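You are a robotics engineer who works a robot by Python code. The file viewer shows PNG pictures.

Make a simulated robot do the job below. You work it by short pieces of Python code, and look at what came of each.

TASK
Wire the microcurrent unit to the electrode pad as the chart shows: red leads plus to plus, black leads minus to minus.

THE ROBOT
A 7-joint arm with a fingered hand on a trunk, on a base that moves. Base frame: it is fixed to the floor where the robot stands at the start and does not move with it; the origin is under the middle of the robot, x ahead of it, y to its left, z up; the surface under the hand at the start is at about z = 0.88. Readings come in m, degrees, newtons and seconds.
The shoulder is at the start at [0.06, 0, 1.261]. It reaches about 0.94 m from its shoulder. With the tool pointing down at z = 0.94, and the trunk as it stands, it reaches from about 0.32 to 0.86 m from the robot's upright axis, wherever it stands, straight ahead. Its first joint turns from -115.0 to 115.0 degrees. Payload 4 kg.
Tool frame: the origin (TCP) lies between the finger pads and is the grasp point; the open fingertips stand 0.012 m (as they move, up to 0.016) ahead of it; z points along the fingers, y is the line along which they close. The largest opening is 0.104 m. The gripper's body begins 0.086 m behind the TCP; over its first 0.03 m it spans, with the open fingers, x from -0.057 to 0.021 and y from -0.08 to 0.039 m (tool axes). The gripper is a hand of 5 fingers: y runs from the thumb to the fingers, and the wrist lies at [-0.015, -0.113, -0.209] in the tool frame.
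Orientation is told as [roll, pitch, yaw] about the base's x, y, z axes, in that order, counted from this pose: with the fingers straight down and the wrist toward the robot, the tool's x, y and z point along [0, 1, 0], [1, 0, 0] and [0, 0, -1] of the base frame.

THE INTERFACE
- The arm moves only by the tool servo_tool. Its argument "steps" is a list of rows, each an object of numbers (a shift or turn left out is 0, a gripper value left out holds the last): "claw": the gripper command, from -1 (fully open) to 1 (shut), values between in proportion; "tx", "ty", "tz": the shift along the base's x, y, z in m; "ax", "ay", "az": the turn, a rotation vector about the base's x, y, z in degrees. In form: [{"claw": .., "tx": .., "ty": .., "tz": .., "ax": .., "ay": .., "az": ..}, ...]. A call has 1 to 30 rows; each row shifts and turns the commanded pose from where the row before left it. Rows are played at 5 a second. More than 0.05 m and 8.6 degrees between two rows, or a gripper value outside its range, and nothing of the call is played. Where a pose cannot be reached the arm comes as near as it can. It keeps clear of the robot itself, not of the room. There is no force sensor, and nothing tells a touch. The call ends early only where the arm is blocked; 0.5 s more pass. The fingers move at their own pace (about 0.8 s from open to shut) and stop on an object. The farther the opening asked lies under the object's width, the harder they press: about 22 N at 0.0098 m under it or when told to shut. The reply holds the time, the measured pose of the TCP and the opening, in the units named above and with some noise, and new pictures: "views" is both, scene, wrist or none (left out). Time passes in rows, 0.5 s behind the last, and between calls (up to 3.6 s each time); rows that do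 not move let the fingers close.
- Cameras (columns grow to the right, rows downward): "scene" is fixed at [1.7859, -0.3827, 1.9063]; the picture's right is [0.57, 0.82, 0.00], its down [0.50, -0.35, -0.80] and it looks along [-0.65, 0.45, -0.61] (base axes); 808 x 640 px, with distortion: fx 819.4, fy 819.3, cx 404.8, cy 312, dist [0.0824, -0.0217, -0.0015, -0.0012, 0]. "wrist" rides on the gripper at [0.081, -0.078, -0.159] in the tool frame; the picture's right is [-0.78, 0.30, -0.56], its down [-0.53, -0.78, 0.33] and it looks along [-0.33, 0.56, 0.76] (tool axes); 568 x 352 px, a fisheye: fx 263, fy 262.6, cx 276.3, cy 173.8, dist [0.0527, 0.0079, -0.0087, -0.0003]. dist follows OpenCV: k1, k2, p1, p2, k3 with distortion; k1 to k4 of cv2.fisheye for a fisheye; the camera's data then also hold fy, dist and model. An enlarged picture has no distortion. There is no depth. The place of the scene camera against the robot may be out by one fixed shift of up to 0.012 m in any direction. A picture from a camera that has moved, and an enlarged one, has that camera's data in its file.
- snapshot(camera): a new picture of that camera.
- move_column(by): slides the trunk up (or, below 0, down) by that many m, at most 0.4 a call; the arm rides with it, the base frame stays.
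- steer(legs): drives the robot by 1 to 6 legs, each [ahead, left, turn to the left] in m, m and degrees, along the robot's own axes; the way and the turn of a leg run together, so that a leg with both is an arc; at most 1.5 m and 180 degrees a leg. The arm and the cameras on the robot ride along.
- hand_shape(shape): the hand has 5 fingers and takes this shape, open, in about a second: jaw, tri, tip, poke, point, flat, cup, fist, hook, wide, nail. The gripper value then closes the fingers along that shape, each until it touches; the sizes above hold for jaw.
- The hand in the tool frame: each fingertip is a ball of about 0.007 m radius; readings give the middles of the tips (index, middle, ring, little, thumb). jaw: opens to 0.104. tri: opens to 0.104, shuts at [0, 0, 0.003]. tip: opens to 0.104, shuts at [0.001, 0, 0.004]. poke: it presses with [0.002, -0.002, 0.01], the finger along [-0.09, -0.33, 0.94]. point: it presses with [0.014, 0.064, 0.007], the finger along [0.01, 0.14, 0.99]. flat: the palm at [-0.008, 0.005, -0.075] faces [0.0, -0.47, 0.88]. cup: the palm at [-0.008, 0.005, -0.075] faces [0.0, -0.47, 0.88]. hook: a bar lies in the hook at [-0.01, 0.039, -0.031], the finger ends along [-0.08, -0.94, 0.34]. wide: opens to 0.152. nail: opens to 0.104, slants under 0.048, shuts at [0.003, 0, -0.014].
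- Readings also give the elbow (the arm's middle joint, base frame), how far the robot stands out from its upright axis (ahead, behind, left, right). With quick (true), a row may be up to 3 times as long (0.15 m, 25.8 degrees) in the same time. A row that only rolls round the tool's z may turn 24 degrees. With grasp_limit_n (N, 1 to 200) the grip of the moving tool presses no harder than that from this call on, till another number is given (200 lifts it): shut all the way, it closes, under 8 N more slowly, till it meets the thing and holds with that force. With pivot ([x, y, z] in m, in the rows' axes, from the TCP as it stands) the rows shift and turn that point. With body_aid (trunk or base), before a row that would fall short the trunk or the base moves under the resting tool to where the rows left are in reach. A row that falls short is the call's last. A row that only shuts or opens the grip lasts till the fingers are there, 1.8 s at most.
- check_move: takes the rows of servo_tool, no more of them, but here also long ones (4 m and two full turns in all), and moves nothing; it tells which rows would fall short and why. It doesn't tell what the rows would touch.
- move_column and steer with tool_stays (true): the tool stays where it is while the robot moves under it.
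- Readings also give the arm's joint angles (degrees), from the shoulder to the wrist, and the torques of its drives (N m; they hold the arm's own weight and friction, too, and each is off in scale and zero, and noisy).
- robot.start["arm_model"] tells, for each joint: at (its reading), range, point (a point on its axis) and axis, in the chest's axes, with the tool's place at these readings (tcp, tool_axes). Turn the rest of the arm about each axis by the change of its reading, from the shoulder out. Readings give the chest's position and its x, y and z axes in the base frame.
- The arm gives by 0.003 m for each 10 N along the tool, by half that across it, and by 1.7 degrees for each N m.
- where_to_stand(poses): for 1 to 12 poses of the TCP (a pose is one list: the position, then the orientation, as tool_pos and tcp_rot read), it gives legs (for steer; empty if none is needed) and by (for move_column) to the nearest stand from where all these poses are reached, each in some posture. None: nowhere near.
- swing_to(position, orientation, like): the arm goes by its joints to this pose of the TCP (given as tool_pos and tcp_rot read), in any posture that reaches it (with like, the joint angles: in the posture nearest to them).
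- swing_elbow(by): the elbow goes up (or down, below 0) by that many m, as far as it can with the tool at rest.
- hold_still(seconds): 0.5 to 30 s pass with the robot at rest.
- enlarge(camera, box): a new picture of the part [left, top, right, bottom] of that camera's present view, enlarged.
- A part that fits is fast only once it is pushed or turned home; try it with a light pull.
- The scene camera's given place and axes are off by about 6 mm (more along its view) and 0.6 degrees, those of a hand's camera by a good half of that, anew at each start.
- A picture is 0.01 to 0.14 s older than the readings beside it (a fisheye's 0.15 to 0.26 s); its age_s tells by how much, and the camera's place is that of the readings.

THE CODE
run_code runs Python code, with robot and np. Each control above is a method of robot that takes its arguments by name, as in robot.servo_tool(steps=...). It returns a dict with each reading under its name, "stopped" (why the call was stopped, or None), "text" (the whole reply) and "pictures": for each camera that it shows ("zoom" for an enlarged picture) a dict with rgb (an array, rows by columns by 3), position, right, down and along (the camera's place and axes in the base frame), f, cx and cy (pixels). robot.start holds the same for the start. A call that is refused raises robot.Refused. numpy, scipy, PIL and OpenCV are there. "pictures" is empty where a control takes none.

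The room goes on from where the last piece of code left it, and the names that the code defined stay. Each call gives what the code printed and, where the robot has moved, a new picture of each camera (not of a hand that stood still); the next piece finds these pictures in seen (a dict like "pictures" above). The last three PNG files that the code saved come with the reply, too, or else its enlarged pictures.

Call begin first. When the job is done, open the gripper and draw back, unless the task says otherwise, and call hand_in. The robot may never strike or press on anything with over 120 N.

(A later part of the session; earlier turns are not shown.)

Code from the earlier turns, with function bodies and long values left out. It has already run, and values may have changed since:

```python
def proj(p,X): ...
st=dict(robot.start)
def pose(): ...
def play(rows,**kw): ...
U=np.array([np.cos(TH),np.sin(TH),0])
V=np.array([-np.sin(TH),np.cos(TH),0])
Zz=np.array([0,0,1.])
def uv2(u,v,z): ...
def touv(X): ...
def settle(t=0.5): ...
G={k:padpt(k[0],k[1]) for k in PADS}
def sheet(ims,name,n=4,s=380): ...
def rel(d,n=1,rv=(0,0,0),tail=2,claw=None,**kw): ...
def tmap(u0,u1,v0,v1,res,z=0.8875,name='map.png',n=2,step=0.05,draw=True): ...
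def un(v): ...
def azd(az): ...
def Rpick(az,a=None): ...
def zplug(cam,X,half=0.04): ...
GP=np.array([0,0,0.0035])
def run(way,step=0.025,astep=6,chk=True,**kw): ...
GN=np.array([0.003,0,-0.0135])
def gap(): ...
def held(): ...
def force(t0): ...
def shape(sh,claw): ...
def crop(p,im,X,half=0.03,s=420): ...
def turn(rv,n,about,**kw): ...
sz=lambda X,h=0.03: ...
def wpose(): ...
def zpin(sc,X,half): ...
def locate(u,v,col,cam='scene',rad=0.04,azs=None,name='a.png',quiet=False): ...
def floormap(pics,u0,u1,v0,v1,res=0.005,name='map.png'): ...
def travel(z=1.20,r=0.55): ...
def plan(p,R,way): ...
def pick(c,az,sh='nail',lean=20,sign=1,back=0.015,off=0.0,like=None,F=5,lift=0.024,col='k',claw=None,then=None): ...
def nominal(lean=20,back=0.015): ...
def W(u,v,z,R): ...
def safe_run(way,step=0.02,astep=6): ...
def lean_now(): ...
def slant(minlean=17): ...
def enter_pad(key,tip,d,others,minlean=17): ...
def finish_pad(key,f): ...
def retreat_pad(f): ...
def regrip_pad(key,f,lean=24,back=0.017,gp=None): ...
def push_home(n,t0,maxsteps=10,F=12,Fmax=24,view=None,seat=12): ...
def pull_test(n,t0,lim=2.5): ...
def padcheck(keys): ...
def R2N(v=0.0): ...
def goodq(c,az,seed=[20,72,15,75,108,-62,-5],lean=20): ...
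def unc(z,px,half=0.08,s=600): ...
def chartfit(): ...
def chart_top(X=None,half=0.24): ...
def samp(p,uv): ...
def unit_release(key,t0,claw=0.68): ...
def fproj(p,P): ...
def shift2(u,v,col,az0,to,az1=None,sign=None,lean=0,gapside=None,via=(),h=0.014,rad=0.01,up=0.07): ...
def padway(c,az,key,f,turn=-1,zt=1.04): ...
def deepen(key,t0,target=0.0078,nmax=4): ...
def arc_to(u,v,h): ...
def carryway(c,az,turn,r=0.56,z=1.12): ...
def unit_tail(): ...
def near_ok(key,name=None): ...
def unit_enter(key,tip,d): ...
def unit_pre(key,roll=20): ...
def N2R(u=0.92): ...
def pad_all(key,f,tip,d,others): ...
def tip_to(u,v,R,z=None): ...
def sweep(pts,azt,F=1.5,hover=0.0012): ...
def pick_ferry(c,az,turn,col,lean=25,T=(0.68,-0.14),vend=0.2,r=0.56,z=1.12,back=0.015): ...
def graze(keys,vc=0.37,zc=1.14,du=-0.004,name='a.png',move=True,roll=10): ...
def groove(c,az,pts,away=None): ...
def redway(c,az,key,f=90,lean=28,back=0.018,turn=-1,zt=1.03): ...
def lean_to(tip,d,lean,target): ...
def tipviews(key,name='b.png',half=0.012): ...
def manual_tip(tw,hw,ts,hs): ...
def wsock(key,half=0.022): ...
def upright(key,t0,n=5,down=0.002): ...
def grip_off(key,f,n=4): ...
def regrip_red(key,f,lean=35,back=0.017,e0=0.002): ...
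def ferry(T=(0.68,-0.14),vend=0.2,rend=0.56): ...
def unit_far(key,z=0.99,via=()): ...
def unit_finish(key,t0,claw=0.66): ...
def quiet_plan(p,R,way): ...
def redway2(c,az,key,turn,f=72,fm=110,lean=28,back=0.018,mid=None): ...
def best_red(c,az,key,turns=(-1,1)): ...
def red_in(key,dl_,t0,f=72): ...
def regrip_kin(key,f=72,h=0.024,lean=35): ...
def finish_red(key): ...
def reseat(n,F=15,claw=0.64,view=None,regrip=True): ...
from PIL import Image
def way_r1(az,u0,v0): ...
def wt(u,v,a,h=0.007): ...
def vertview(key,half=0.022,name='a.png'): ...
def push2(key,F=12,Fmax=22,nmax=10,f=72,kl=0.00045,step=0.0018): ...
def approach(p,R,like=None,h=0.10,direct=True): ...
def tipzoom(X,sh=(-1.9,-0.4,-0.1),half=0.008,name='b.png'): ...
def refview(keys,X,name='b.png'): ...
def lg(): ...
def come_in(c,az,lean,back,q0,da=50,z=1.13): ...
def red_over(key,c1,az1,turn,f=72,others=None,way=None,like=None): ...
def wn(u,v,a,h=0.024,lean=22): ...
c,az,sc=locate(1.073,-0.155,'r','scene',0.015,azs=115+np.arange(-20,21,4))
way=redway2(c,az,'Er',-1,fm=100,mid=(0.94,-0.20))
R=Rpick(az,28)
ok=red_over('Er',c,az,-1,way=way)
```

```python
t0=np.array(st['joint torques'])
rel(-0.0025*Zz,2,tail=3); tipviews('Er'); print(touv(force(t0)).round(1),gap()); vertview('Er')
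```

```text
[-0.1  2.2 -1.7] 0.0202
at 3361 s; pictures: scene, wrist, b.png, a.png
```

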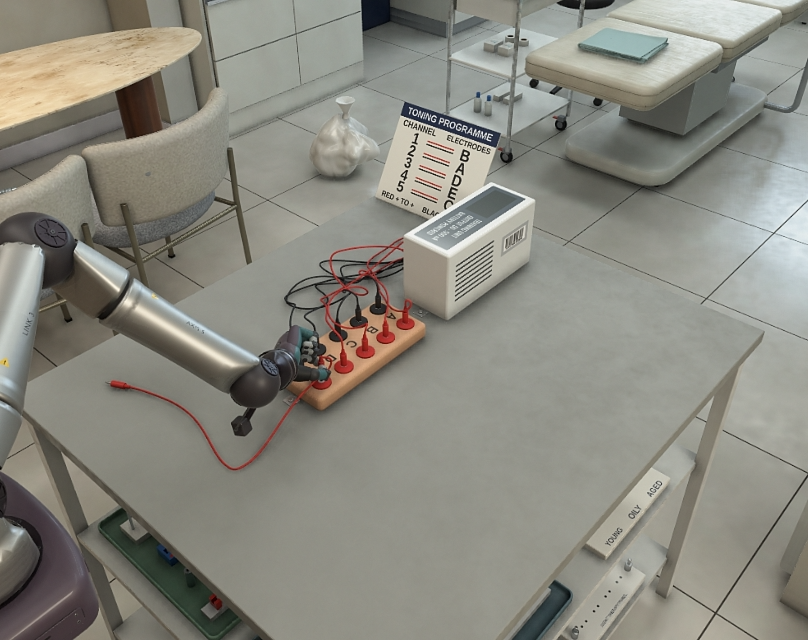

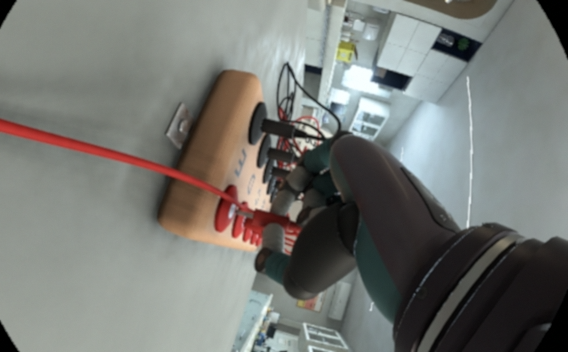

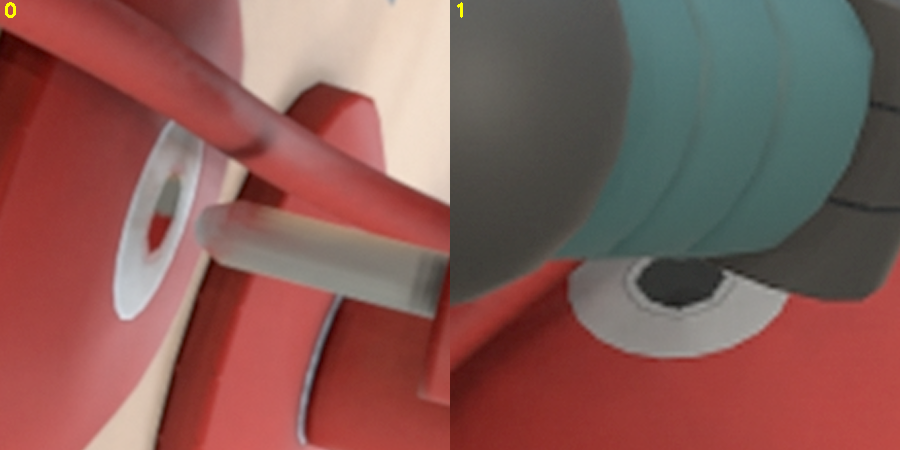

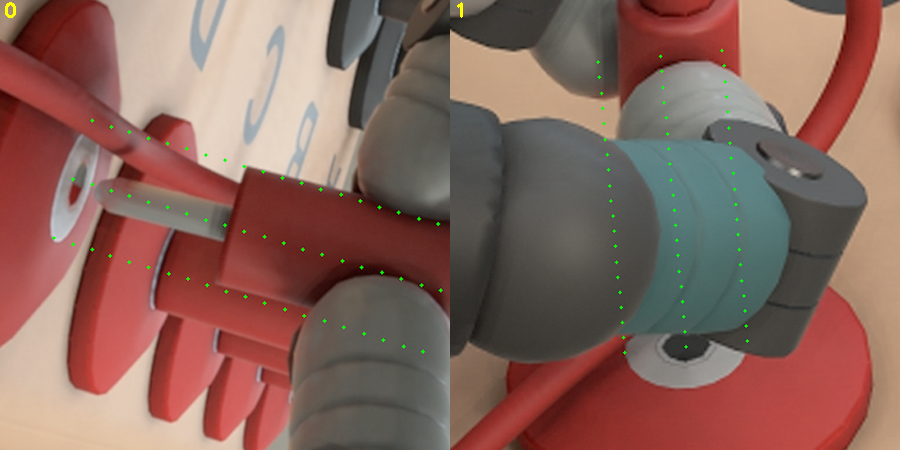

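```python
def topview(key,name='a.png'):
    X=G[key]+0.046*Zz; z=zplug('scene',X,0.03); e=un(np.cross(X-z['position'],Zz))
    hs=np.arange(0.066,0.026,-0.00006); ss=np.arange(-0.016,0.016,0.00006)
    P=G[key]+hs[:,None,None]*Zz+ss[None,:,None]*e
    im=samp(z,proj(z,P.reshape(-1,3))).reshape(len(hs),len(ss),3).astype(np.uint8).copy()
    for s_ in range(-8,9,2):
        x=int(round((s_/1000+0.016)/0.00006)); im[::12,x]=(0,255,0) if s_ else (255,255,0)
    Image.fromarray(im).save(name); print('right dir',touv(e).round(3))
topview('Er'); sc=wpose(); print(touv(sc['position']-G['Er'])*1000)
```

```text
right dir [ 0.653  0.758 -0.   ]
[  18.7429 -184.908    49.601 ]
at 3361 s; pictures: a.png
```

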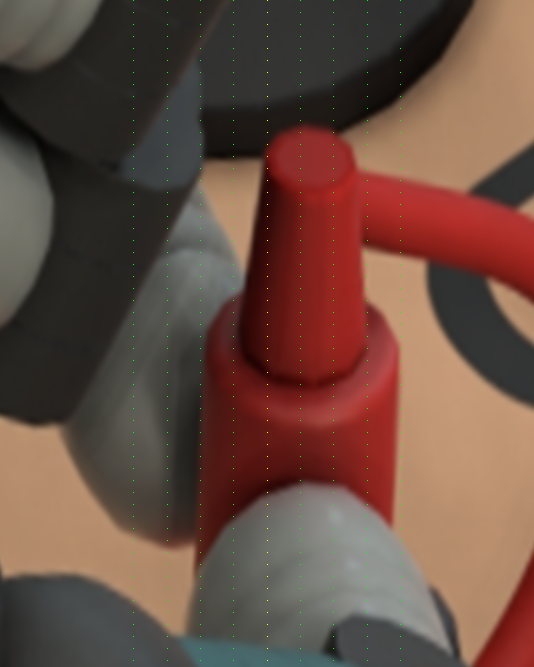

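```python
rel(-0.0014*Zz-0.0002*V,1,tail=2); t0=np.array(st['joint torques'])
upright('Er',t0,n=4,down=0.003); vertview('Er',name='b.png'); grip_off('Er',72,2); topview('Er','c.png')
```

```text
[ 0.4 -2.2  1.8] 0.0202 [ 1.5 -3.2  0. ]
[ 0.1 -1.4  2.5] 0.0202
[-0.3 -1.3  3. ] 0.0202
[-0.2 -1.4  3.6] 0.0202
[-0.6 -2.   4.6] 0.0202
grip centre: along f -5.5, left -0.8, up 26.6 mm
right dir [ 0.653  0.758 -0.   ]
at 3367 s; pictures: scene, wrist, a.png, b.png, c.png
```

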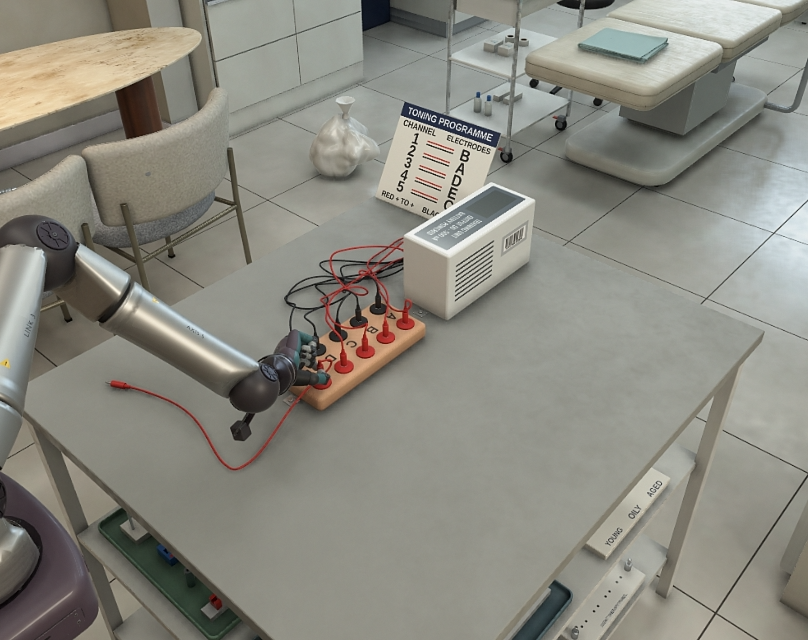

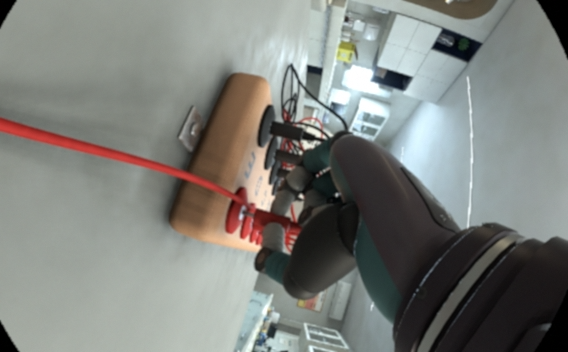

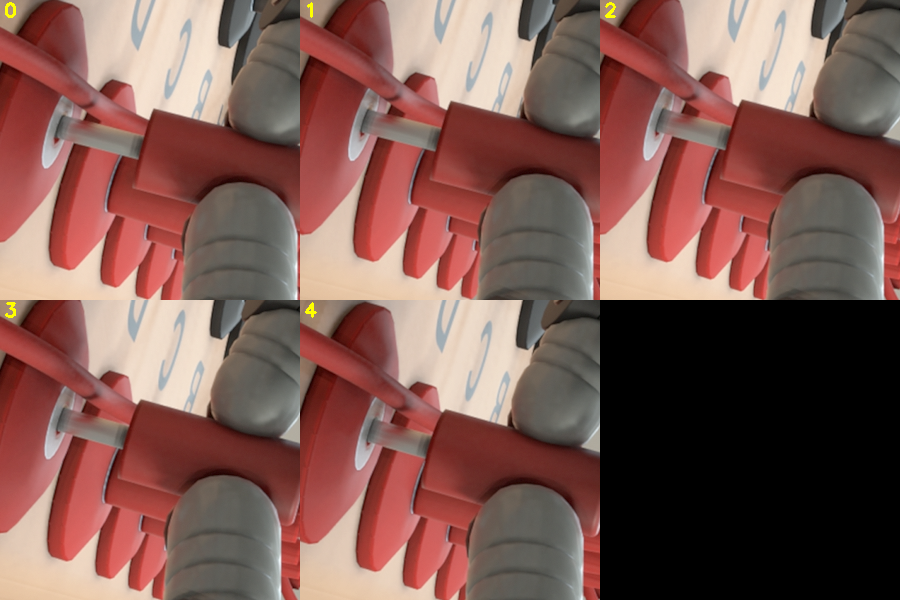

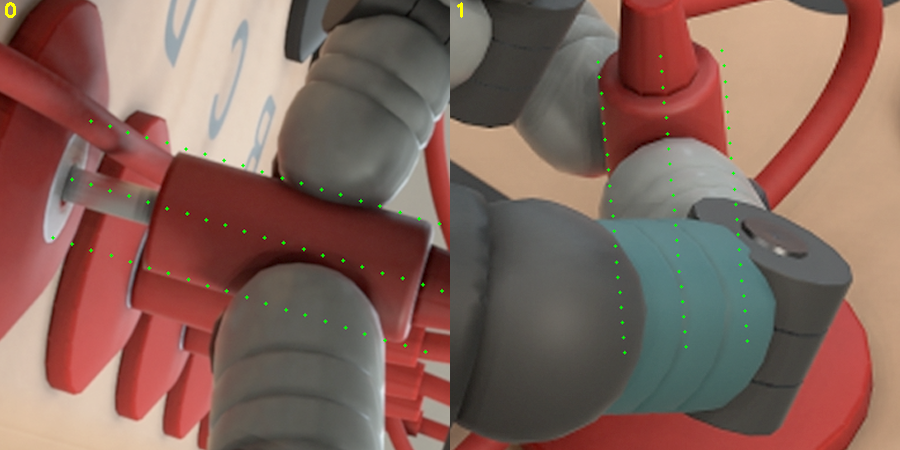

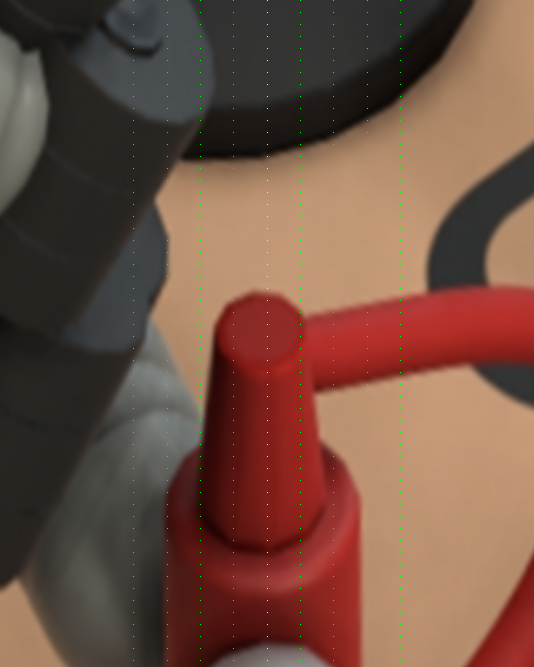

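```python
for i in range(3):
    rel(-0.001*Zz,1,tail=1); f=touv(force(t0)); print(f.round(1),gap())
    if gap()<0.0194 or f[2]>5.5: break
vertview('Er'); grip_off('Er',72,2)
```

```text
[-0.5 -3.6  6.6] 0.0202
grip centre: along f -4.9, left -0.8, up 25.5 mm
at 3368 s; pictures: scene, wrist, a.png
```

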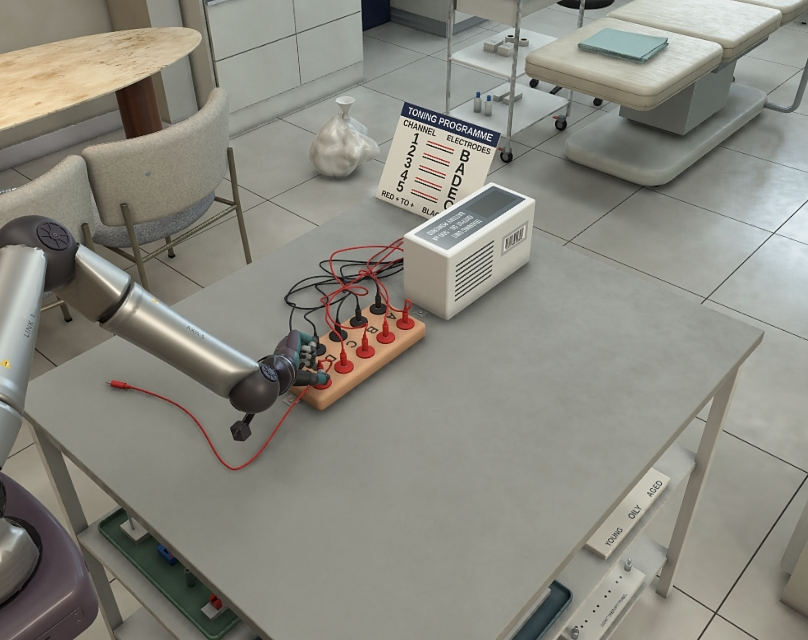

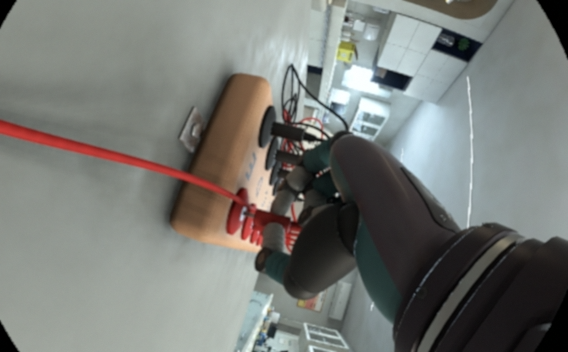

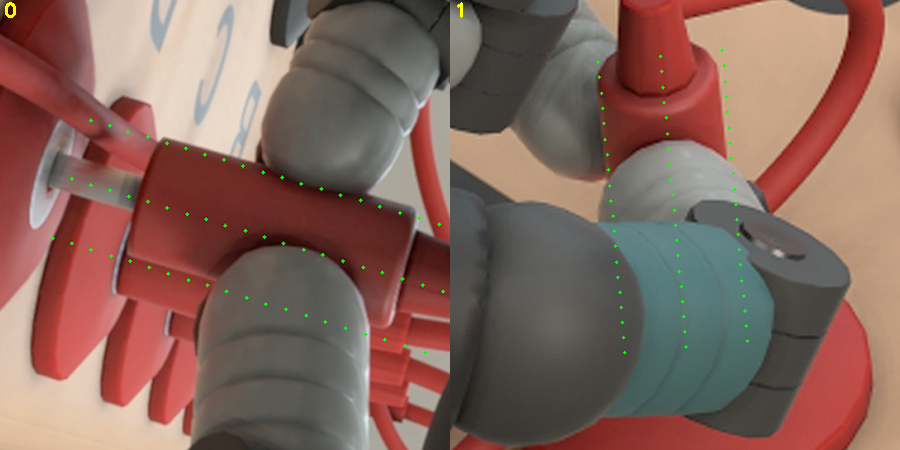

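```python
for i in range(2):
    rel(-0.001*Zz-0.0003*V,1,tail=1); f=touv(force(t0)); print(f.round(1),gap())
    if gap()<0.0193 or f[2]>8: break
vertview('Er'); grip_off('Er',72,2)
```

```text
[-0.4 -2.4  4.7] 0.0202
[-0.6 -3.3  5.8] 0.0202
grip centre: along f -3.1, left -0.8, up 21.7 mm
at 3371 s; pictures: scene, wrist, a.png
```

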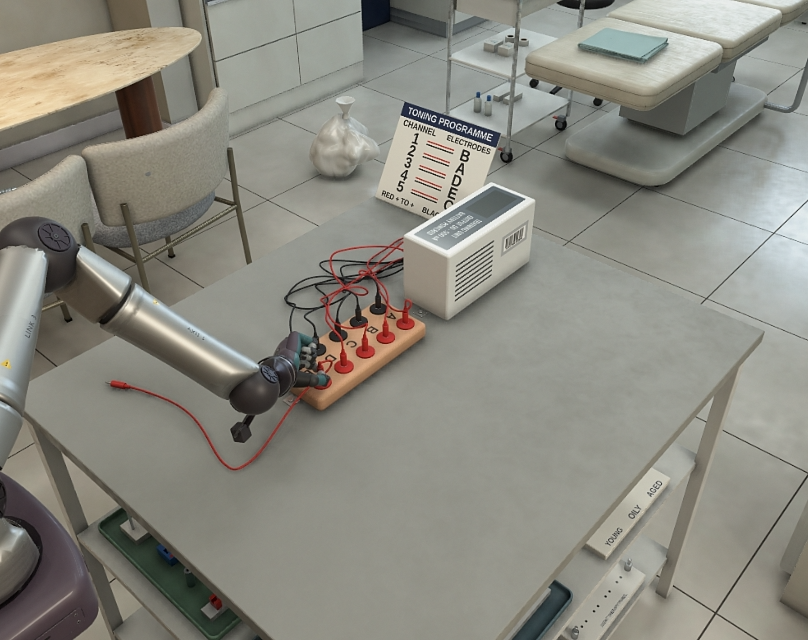

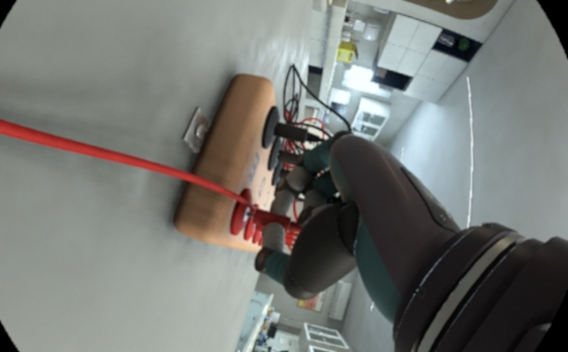

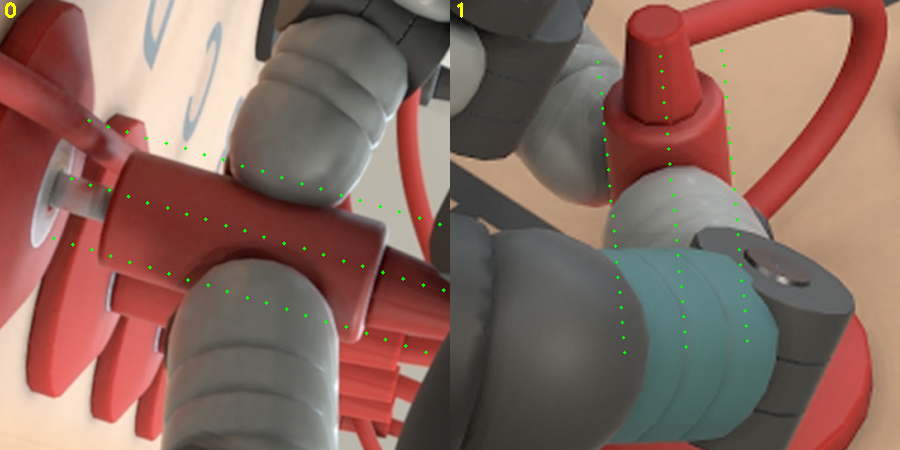

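```python
ok=regrip_kin('Er',h=0.0225); print(ok); ims=[wsock('Er')]
if ok:
    for i in range(2):
        turn(np.array([0,0,9.]),2,G['Er']); ims.append(wsock('Er')); print(gap())
grip_off('Er',90,3); sheet(ims,'b.png',n=3,s=300); vertview('Er')
```

```text
grip centre: along f -3.1, left -0.8, up 21.7 mm
grip centre: along f -2.6, left 0.0, up 22.0 mm
gap 0.020700000000000003
grip centre: along f 0.9, left -1.7, up 22.3 mm
gap 0.022600000000000002
grip centre: along f -2.4, left -1.7, up 25.0 mm
gap 0.0213
False
grip centre: along f -2.1, left 0.6, up 25.0 mm
at 3393 s; pictures: scene, wrist, b.png, a.png
```

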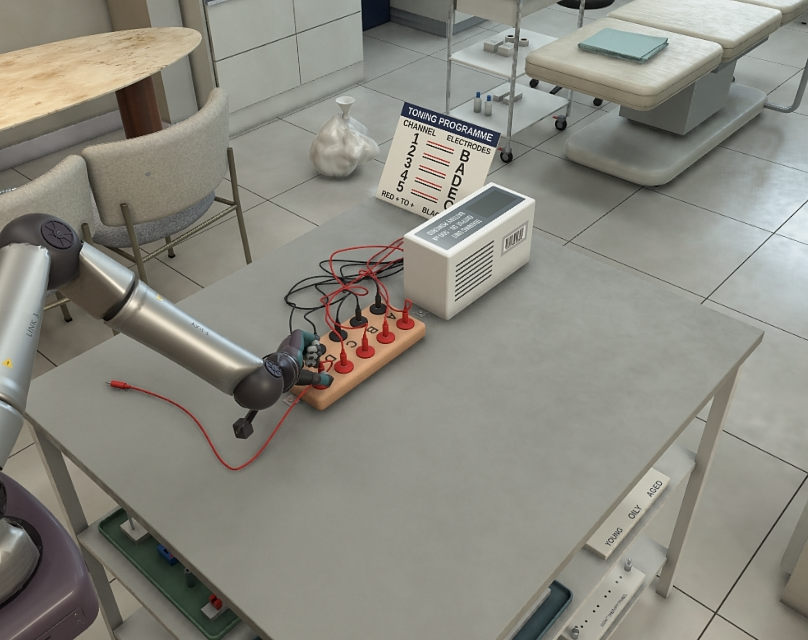

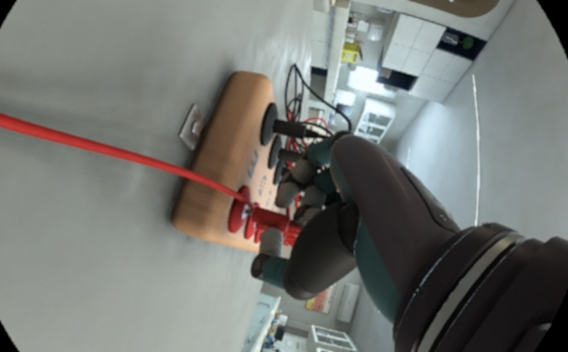

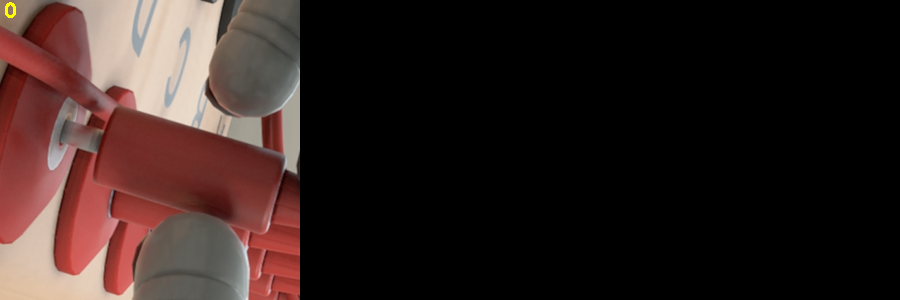

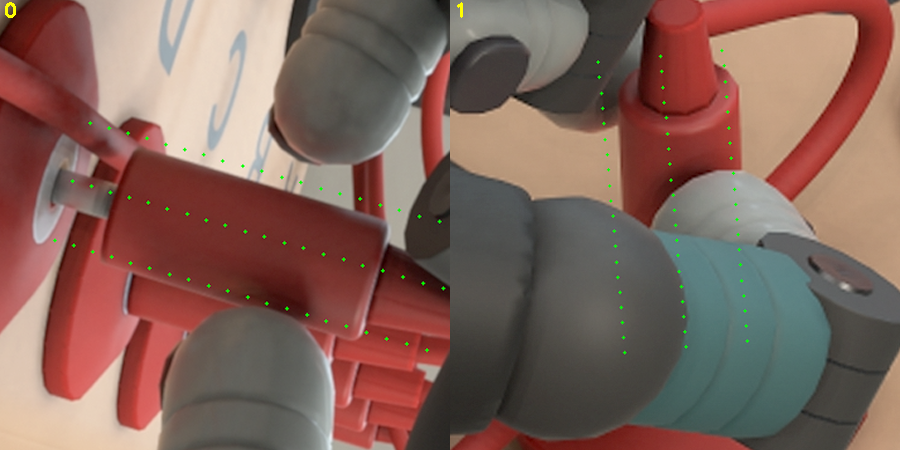

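```python
rel(0.0015*azd(72)-0.0015*Zz,2); play([{'claw':1.0},{},{}],grasp_limit_n=5); o=grip_off('Er',72,3); print(gap()); ims=[wsock('Er')]
if held() and abs(o@azd(72))<0.0022:
    for i in range(2):
        turn(np.array([0,0,9.]),2,G['Er']); ims.append(wsock('Er')); print(gap())
grip_off('Er',90,3); sheet(ims,'b.png',n=3,s=300); vertview('Er')
```

```text
grip centre: along f -1.1, left -1.4, up 21.8 mm
0.0224
0.0224
0.0221
grip centre: along f -0.9, left 0.5, up 21.1 mm
at 3401 s; pictures: scene, wrist, b.png, a.png
```

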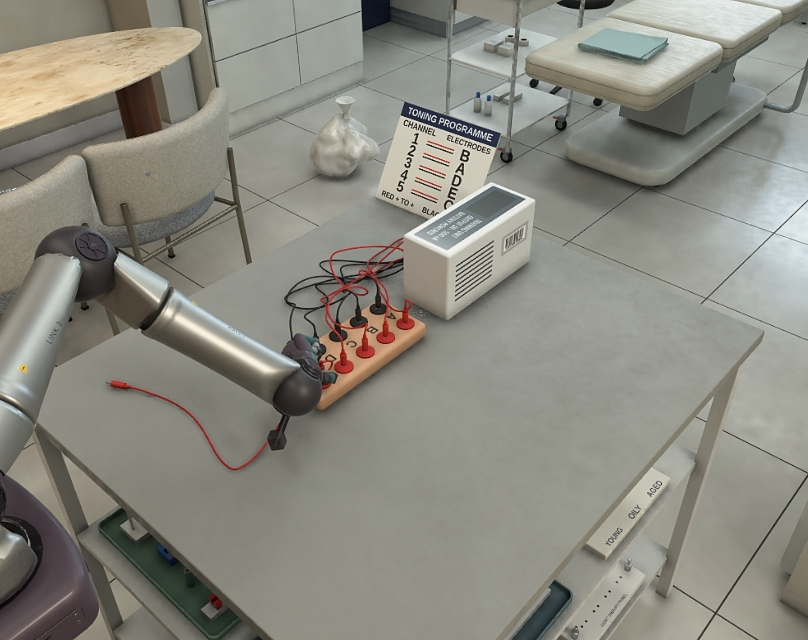

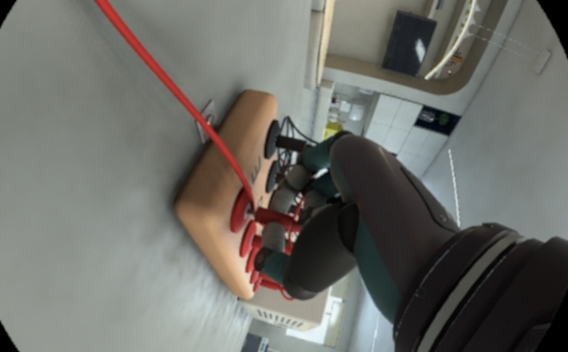

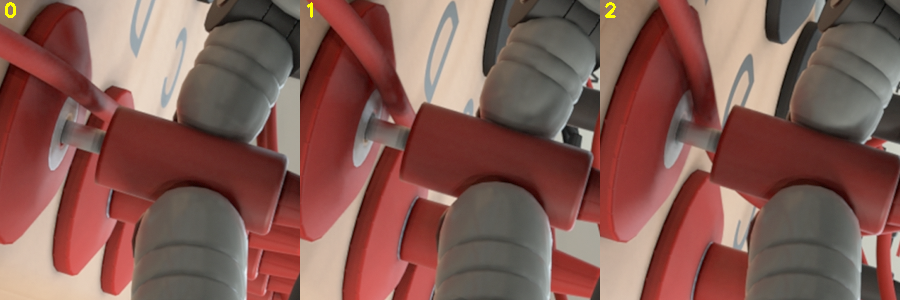

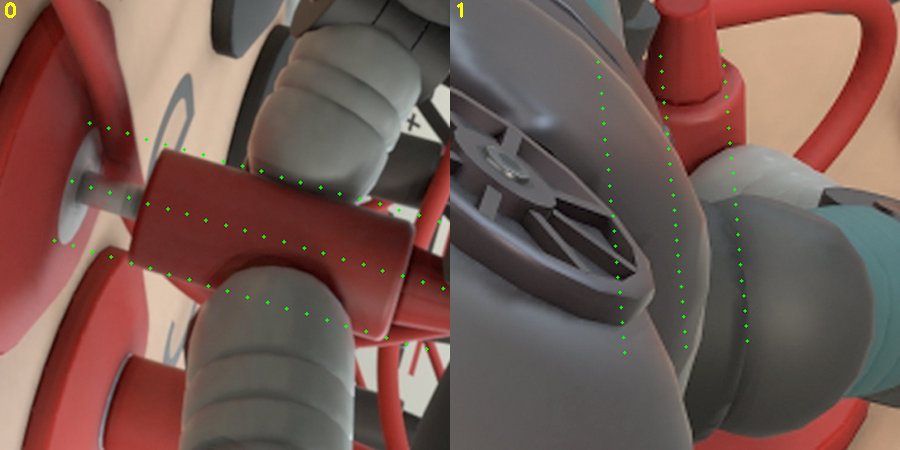

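```python
play([{'claw':0.64},{},{}]); poseE=pose(); qE=np.array(st['joint angles'])
retreat_pad(100); rel(0.12*Zz-0.06*V,4); travel(r=0.42,z=1.25)
tmap(0.7,1.0,-0.4,0.0,0.0005,z=0.90)
z=zplug('scene',G['Er']+0.01*Zz,0.05); Image.fromarray(z['rgb']).save('a.png')
```

```text
t 3410.9 uvz [ 0.9485 -0.3491  1.2512] rot [-0.3, 0.1, 103.3] open 0.0188 q [1.5, -14.0, -1.7, 125.1, 2.3, 32.1, -4.7]
at 3411 s; pictures: scene, wrist, map.png, a.png
```

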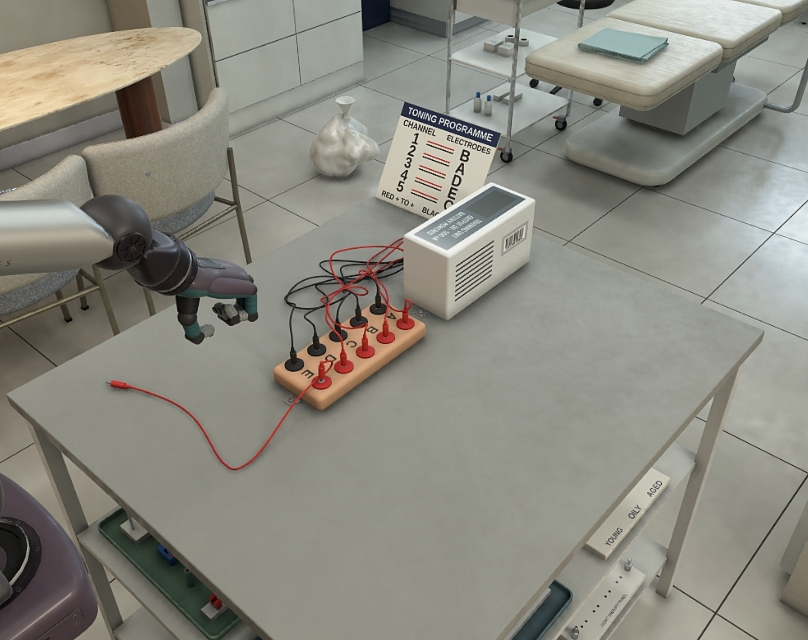

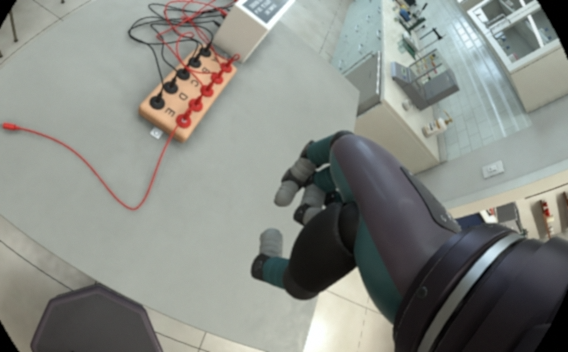

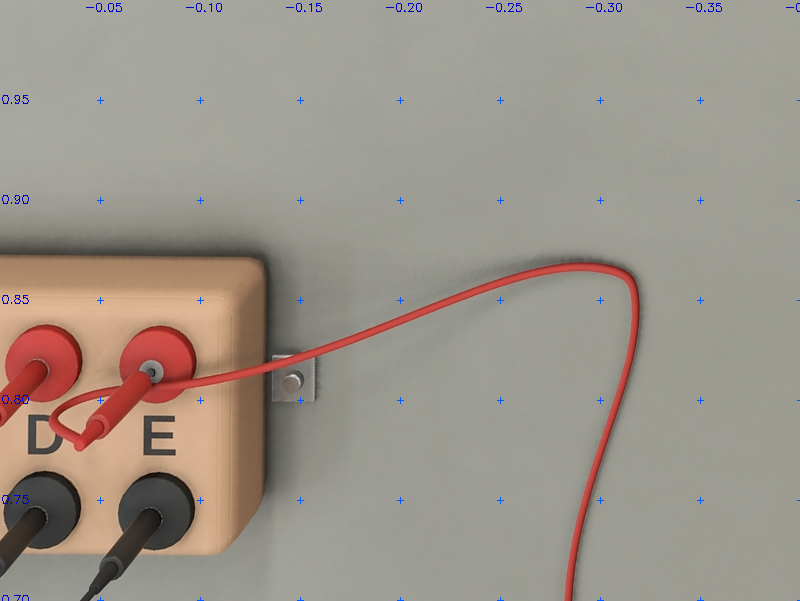

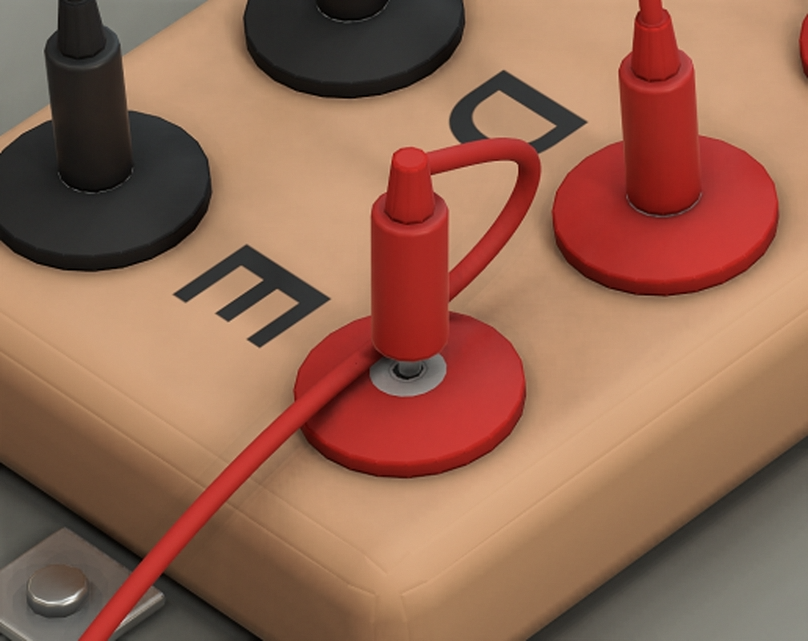

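```python
ok=sweep([(0.88,-0.187),(0.82,-0.187),(0.765,-0.185)],180,hover=0.002); print(ok)
travel(r=0.42,z=1.25)
z=zplug('scene',G['Er']+0.01*Zz,0.05); Image.fromarray(z['rgb']).save('a.png')
```

```text
t 3414.1 uvz [ 0.8819 -0.1864  0.991 ] rot [0.2, -0.1, 103.4] open 0.0188 q [-17.8, 42.9, -12.9, 108.7, -15.9, -8.0, 27.8]
t 3420.2 uvz [ 0.8812 -0.187   0.9106] rot [0.2, 0.1, 103.4] open 0.0002 q [-20.6, 56.3, -16.0, 105.2, -13.3, -17.1, 30.0]
touch [(0.8929, np.float64(-1.2)), (0.8936, np.float64(-1.1)), (0.8934, np.float64(-0.3)), (0.8932, np.float64(7.1))]
t 3428.3 uvz [ 0.7652 -0.1839  0.8933] rot [0.1, 0.1, 103.4] open 0.0002 q [-39.6, 62.2, -22.0, 97.7, 2.6, -10.0, 31.9]
True
t 3434.4 uvz [ 0.9491 -0.3496  1.2506] rot [0.1, 0.1, 103.3] open 0.0002 q [3.1, -14.0, -0.7, 125.2, 4.2, 32.0, -6.4]
at 3434 s; pictures: scene, wrist, a.png
```

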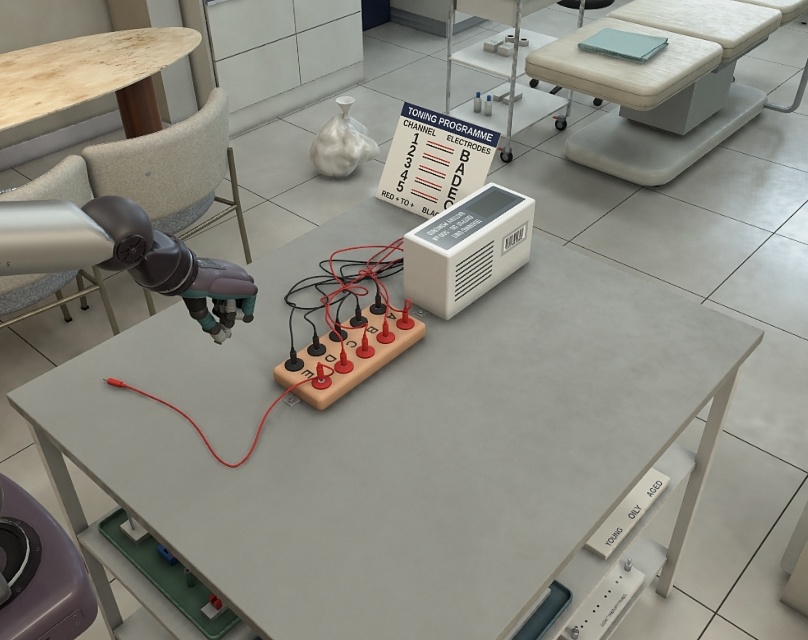

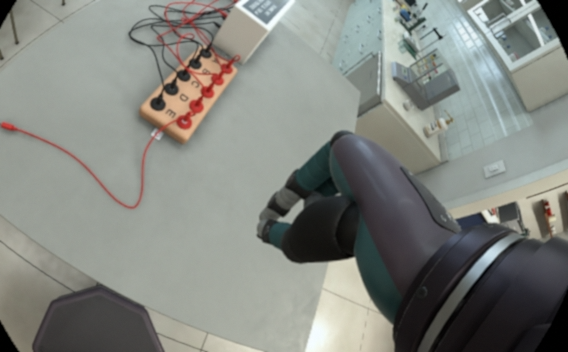

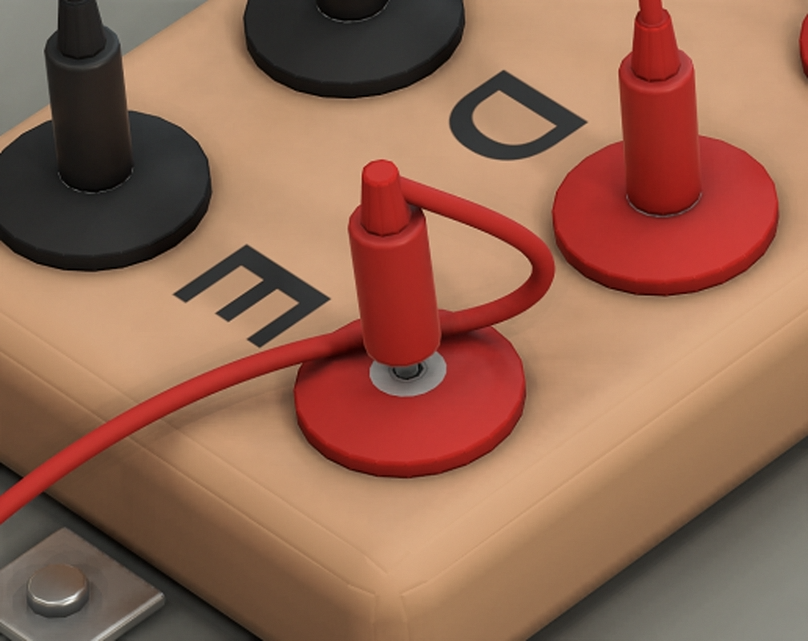

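```python
def cable3d(vs,u0,u1,z0=0.882,z1=0.94):
    out=[]
    Xc=uv2((u0+u1)/2,np.mean(vs),0.90); zs=[zplug('scene',Xc,0.10),zpin(wpose(),Xc,0.10)]
    for v_ in vs:
        A,B=np.meshgrid(np.arange(u0,u1,0.0005),np.arange(z0,z1,0.0005)); P=A.ravel()[:,None]*U+v_*V+B.ravel()[:,None]*Zz
        m=np.ones(len(P),bool)
        for z in zs:
            I=samp(z,proj(z,P)); m&=(I[:,0]>1.55*I[:,1])&(I[:,0]>70)
        if m.sum(): q=touv(P[m].mean(0)); out.append(q); print(q.round(4),m.sum(),(A.ravel()[m].std()*1000).round(1),(B.ravel()[m].std()*1000).round(1))
    return np.array(out)
print(touv(uv2(0.8,-0.2,0.9)), touv(0.8*U-0.2*V+0.9*Zz))
run([(uv2(0.83,-0.22,1.06),Rpick(180,0))],step=0.04); settle()
C3=cable3d([-0.14,-0.16,-0.18,-0.20,-0.22,-0.24],0.76,0.88)
```

```text
[ 0.8 -0.2  0.9] [ 0.8 -0.2  0.9]
t 3436.7 uvz [ 0.8296 -0.22    1.0605] rot [-0.2, -0.1, 103.3] open 0.0002 q [-32.3, 31.3, -19.6, 113.4, -48.9, 1.8, 67.2]
[ 0.8008 -0.14    0.9143] 133 1.4 2.5
[ 0.7971 -0.16    0.9066] 87 1.0 2.0
[ 0.797  -0.18    0.8992] 78 0.9 2.0
[ 0.8013 -0.2     0.8923] 92 0.9 2.2
[ 0.8109 -0.22    0.8865] 107 0.9 2.3
[ 0.8234 -0.24    0.8841] 70 1.0 1.6
at 3437 s; pictures: scene, wrist, 5622_zoom.png, 5624_zoom.png
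```

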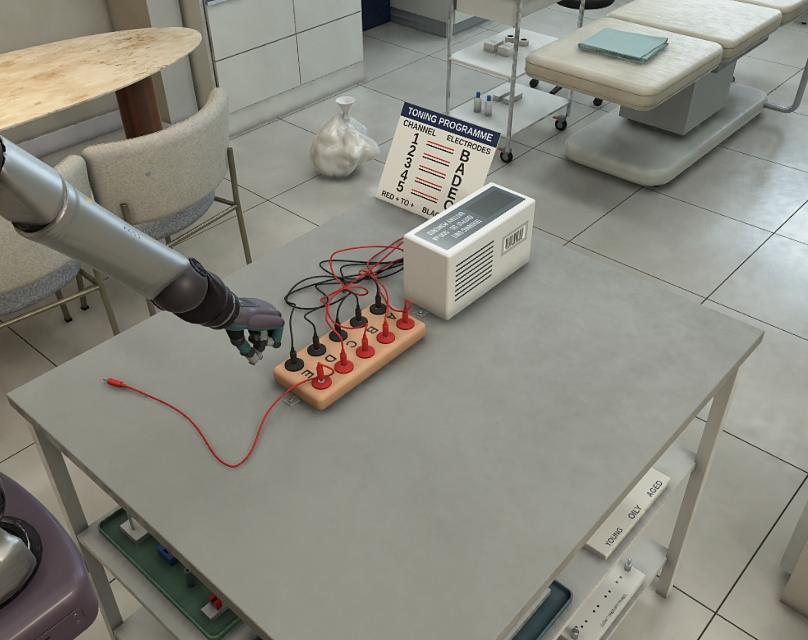

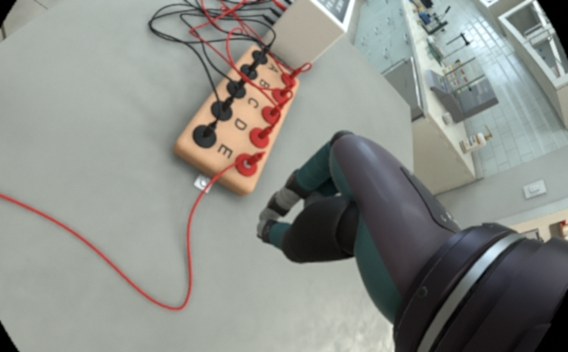

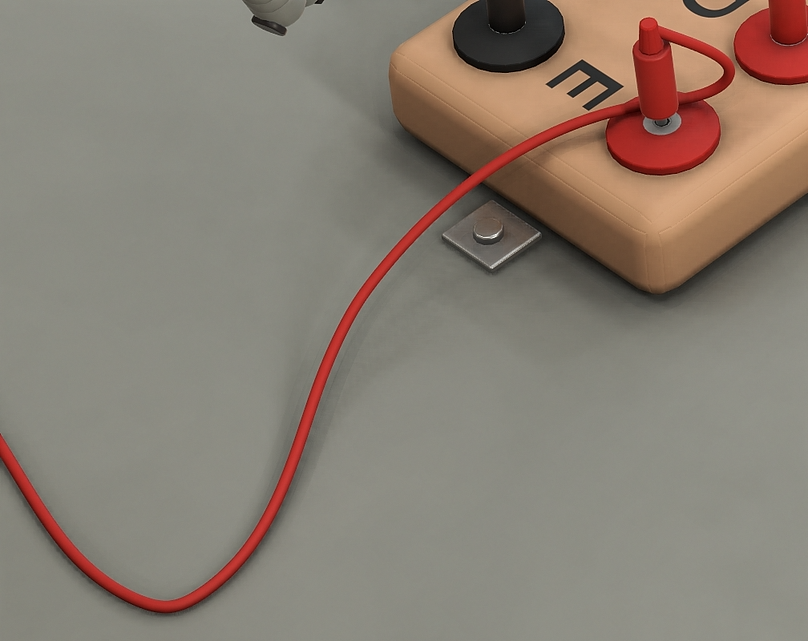

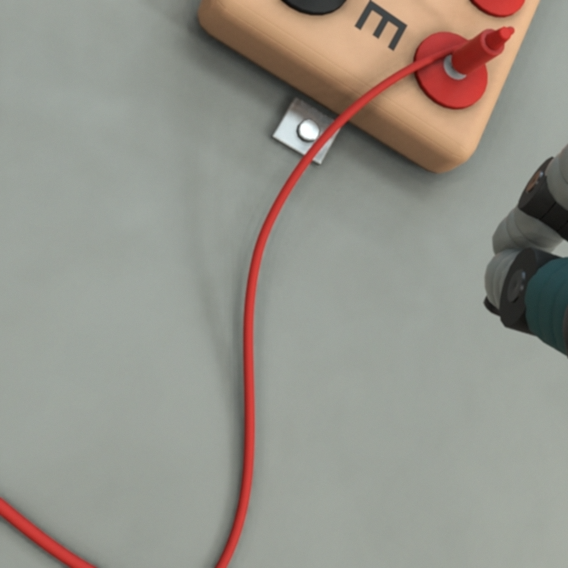

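```python
R=Rpick(90,0); Xc=uv2(0.7967,-0.175,0.9012)
run([(Xc-R@GP+0.10*Zz,R)],step=0.04); shape('tip',0.68)
run([(Xc-R@GP+0.03*Zz,R),(Xc-R@GP,R)],step=0.015); ims=[sz(Xc,0.03)]
play([{'claw':1.0},{},{}],grasp_limit_n=4); print(gap(),st['opening']); ims.append(sz(Xc,0.03))
z=zpin(wpose(),Xc,0.04); ims.append(crop(z,z['rgb'],Xc,0.025,300)); sheet(ims,'a.png',n=3,s=300)
```

```text
t 3440.9 uvz [ 0.7965 -0.1755  1.0047] rot [0.0, -0.2, 13.6] open 0.0002 q [-44.2, 62.9, -30.9, 68.8, -6.5, 69.2, 118.0]
t 3444.4 uvz [ 0.797  -0.1754  0.9026] rot [0.2, -0.1, 13.6] open 0.0183 q [-42.8, 74.4, -29.0, 64.9, -4.4, 62.4, 122.1]
0.0111 0.0
at 3446 s; pictures: scene, wrist, a.png
```

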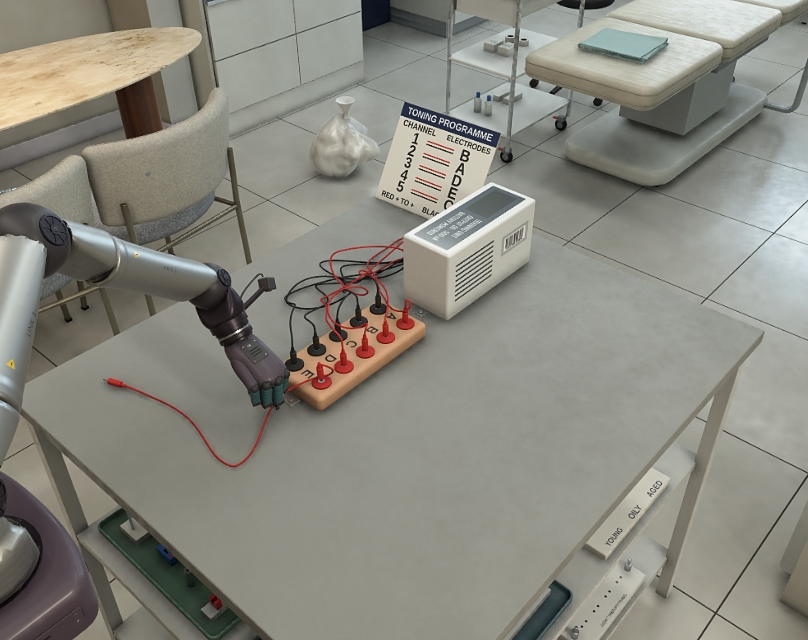

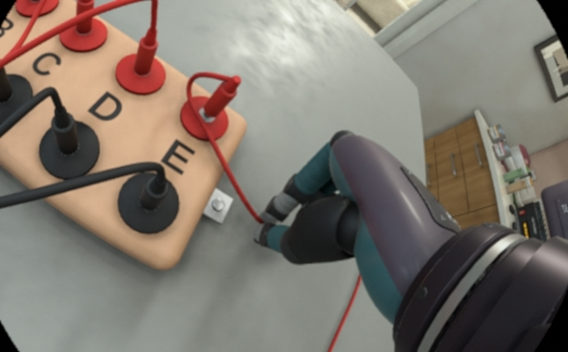

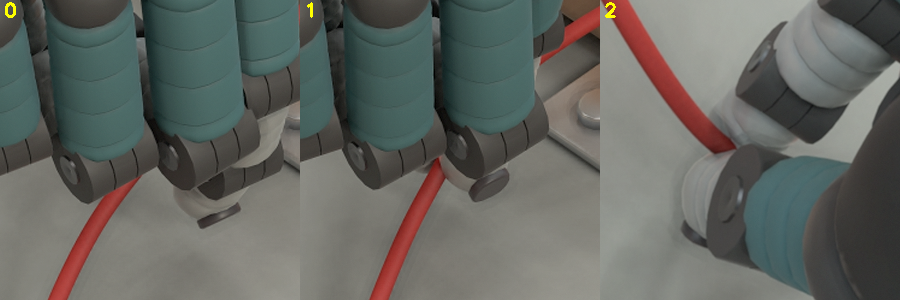

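```python
def ev():
    X=G['Er']+0.015*Zz; z=zpin(wpose(),X,0.06); return crop(z,z['rgb'],X,0.045,300)
ims=[ev()]; t0=np.array(st['joint torques'])
for d_ in (0.025*Zz-0.015*U,0.012*Zz-0.015*U-0.012*V,-0.012*U-0.015*V):
    rel(d_,4,tail=2); ims.append(ev()); print(touv(force(t0)).round(1),gap())
sheet(ims,'b.png',n=4,s=300)
z=zplug('scene',G['Er']+0.01*Zz,0.05); Image.fromarray(z['rgb']).save('a.png')
```

```text
[ 0.4 -0.1 -1. ] 0.0111
[ 0.3  0.2 -0.9] 0.0111
[ 0.2  0.  -0.4] 0.0111
at 3451 s; pictures: scene, wrist, b.png, a.png
```

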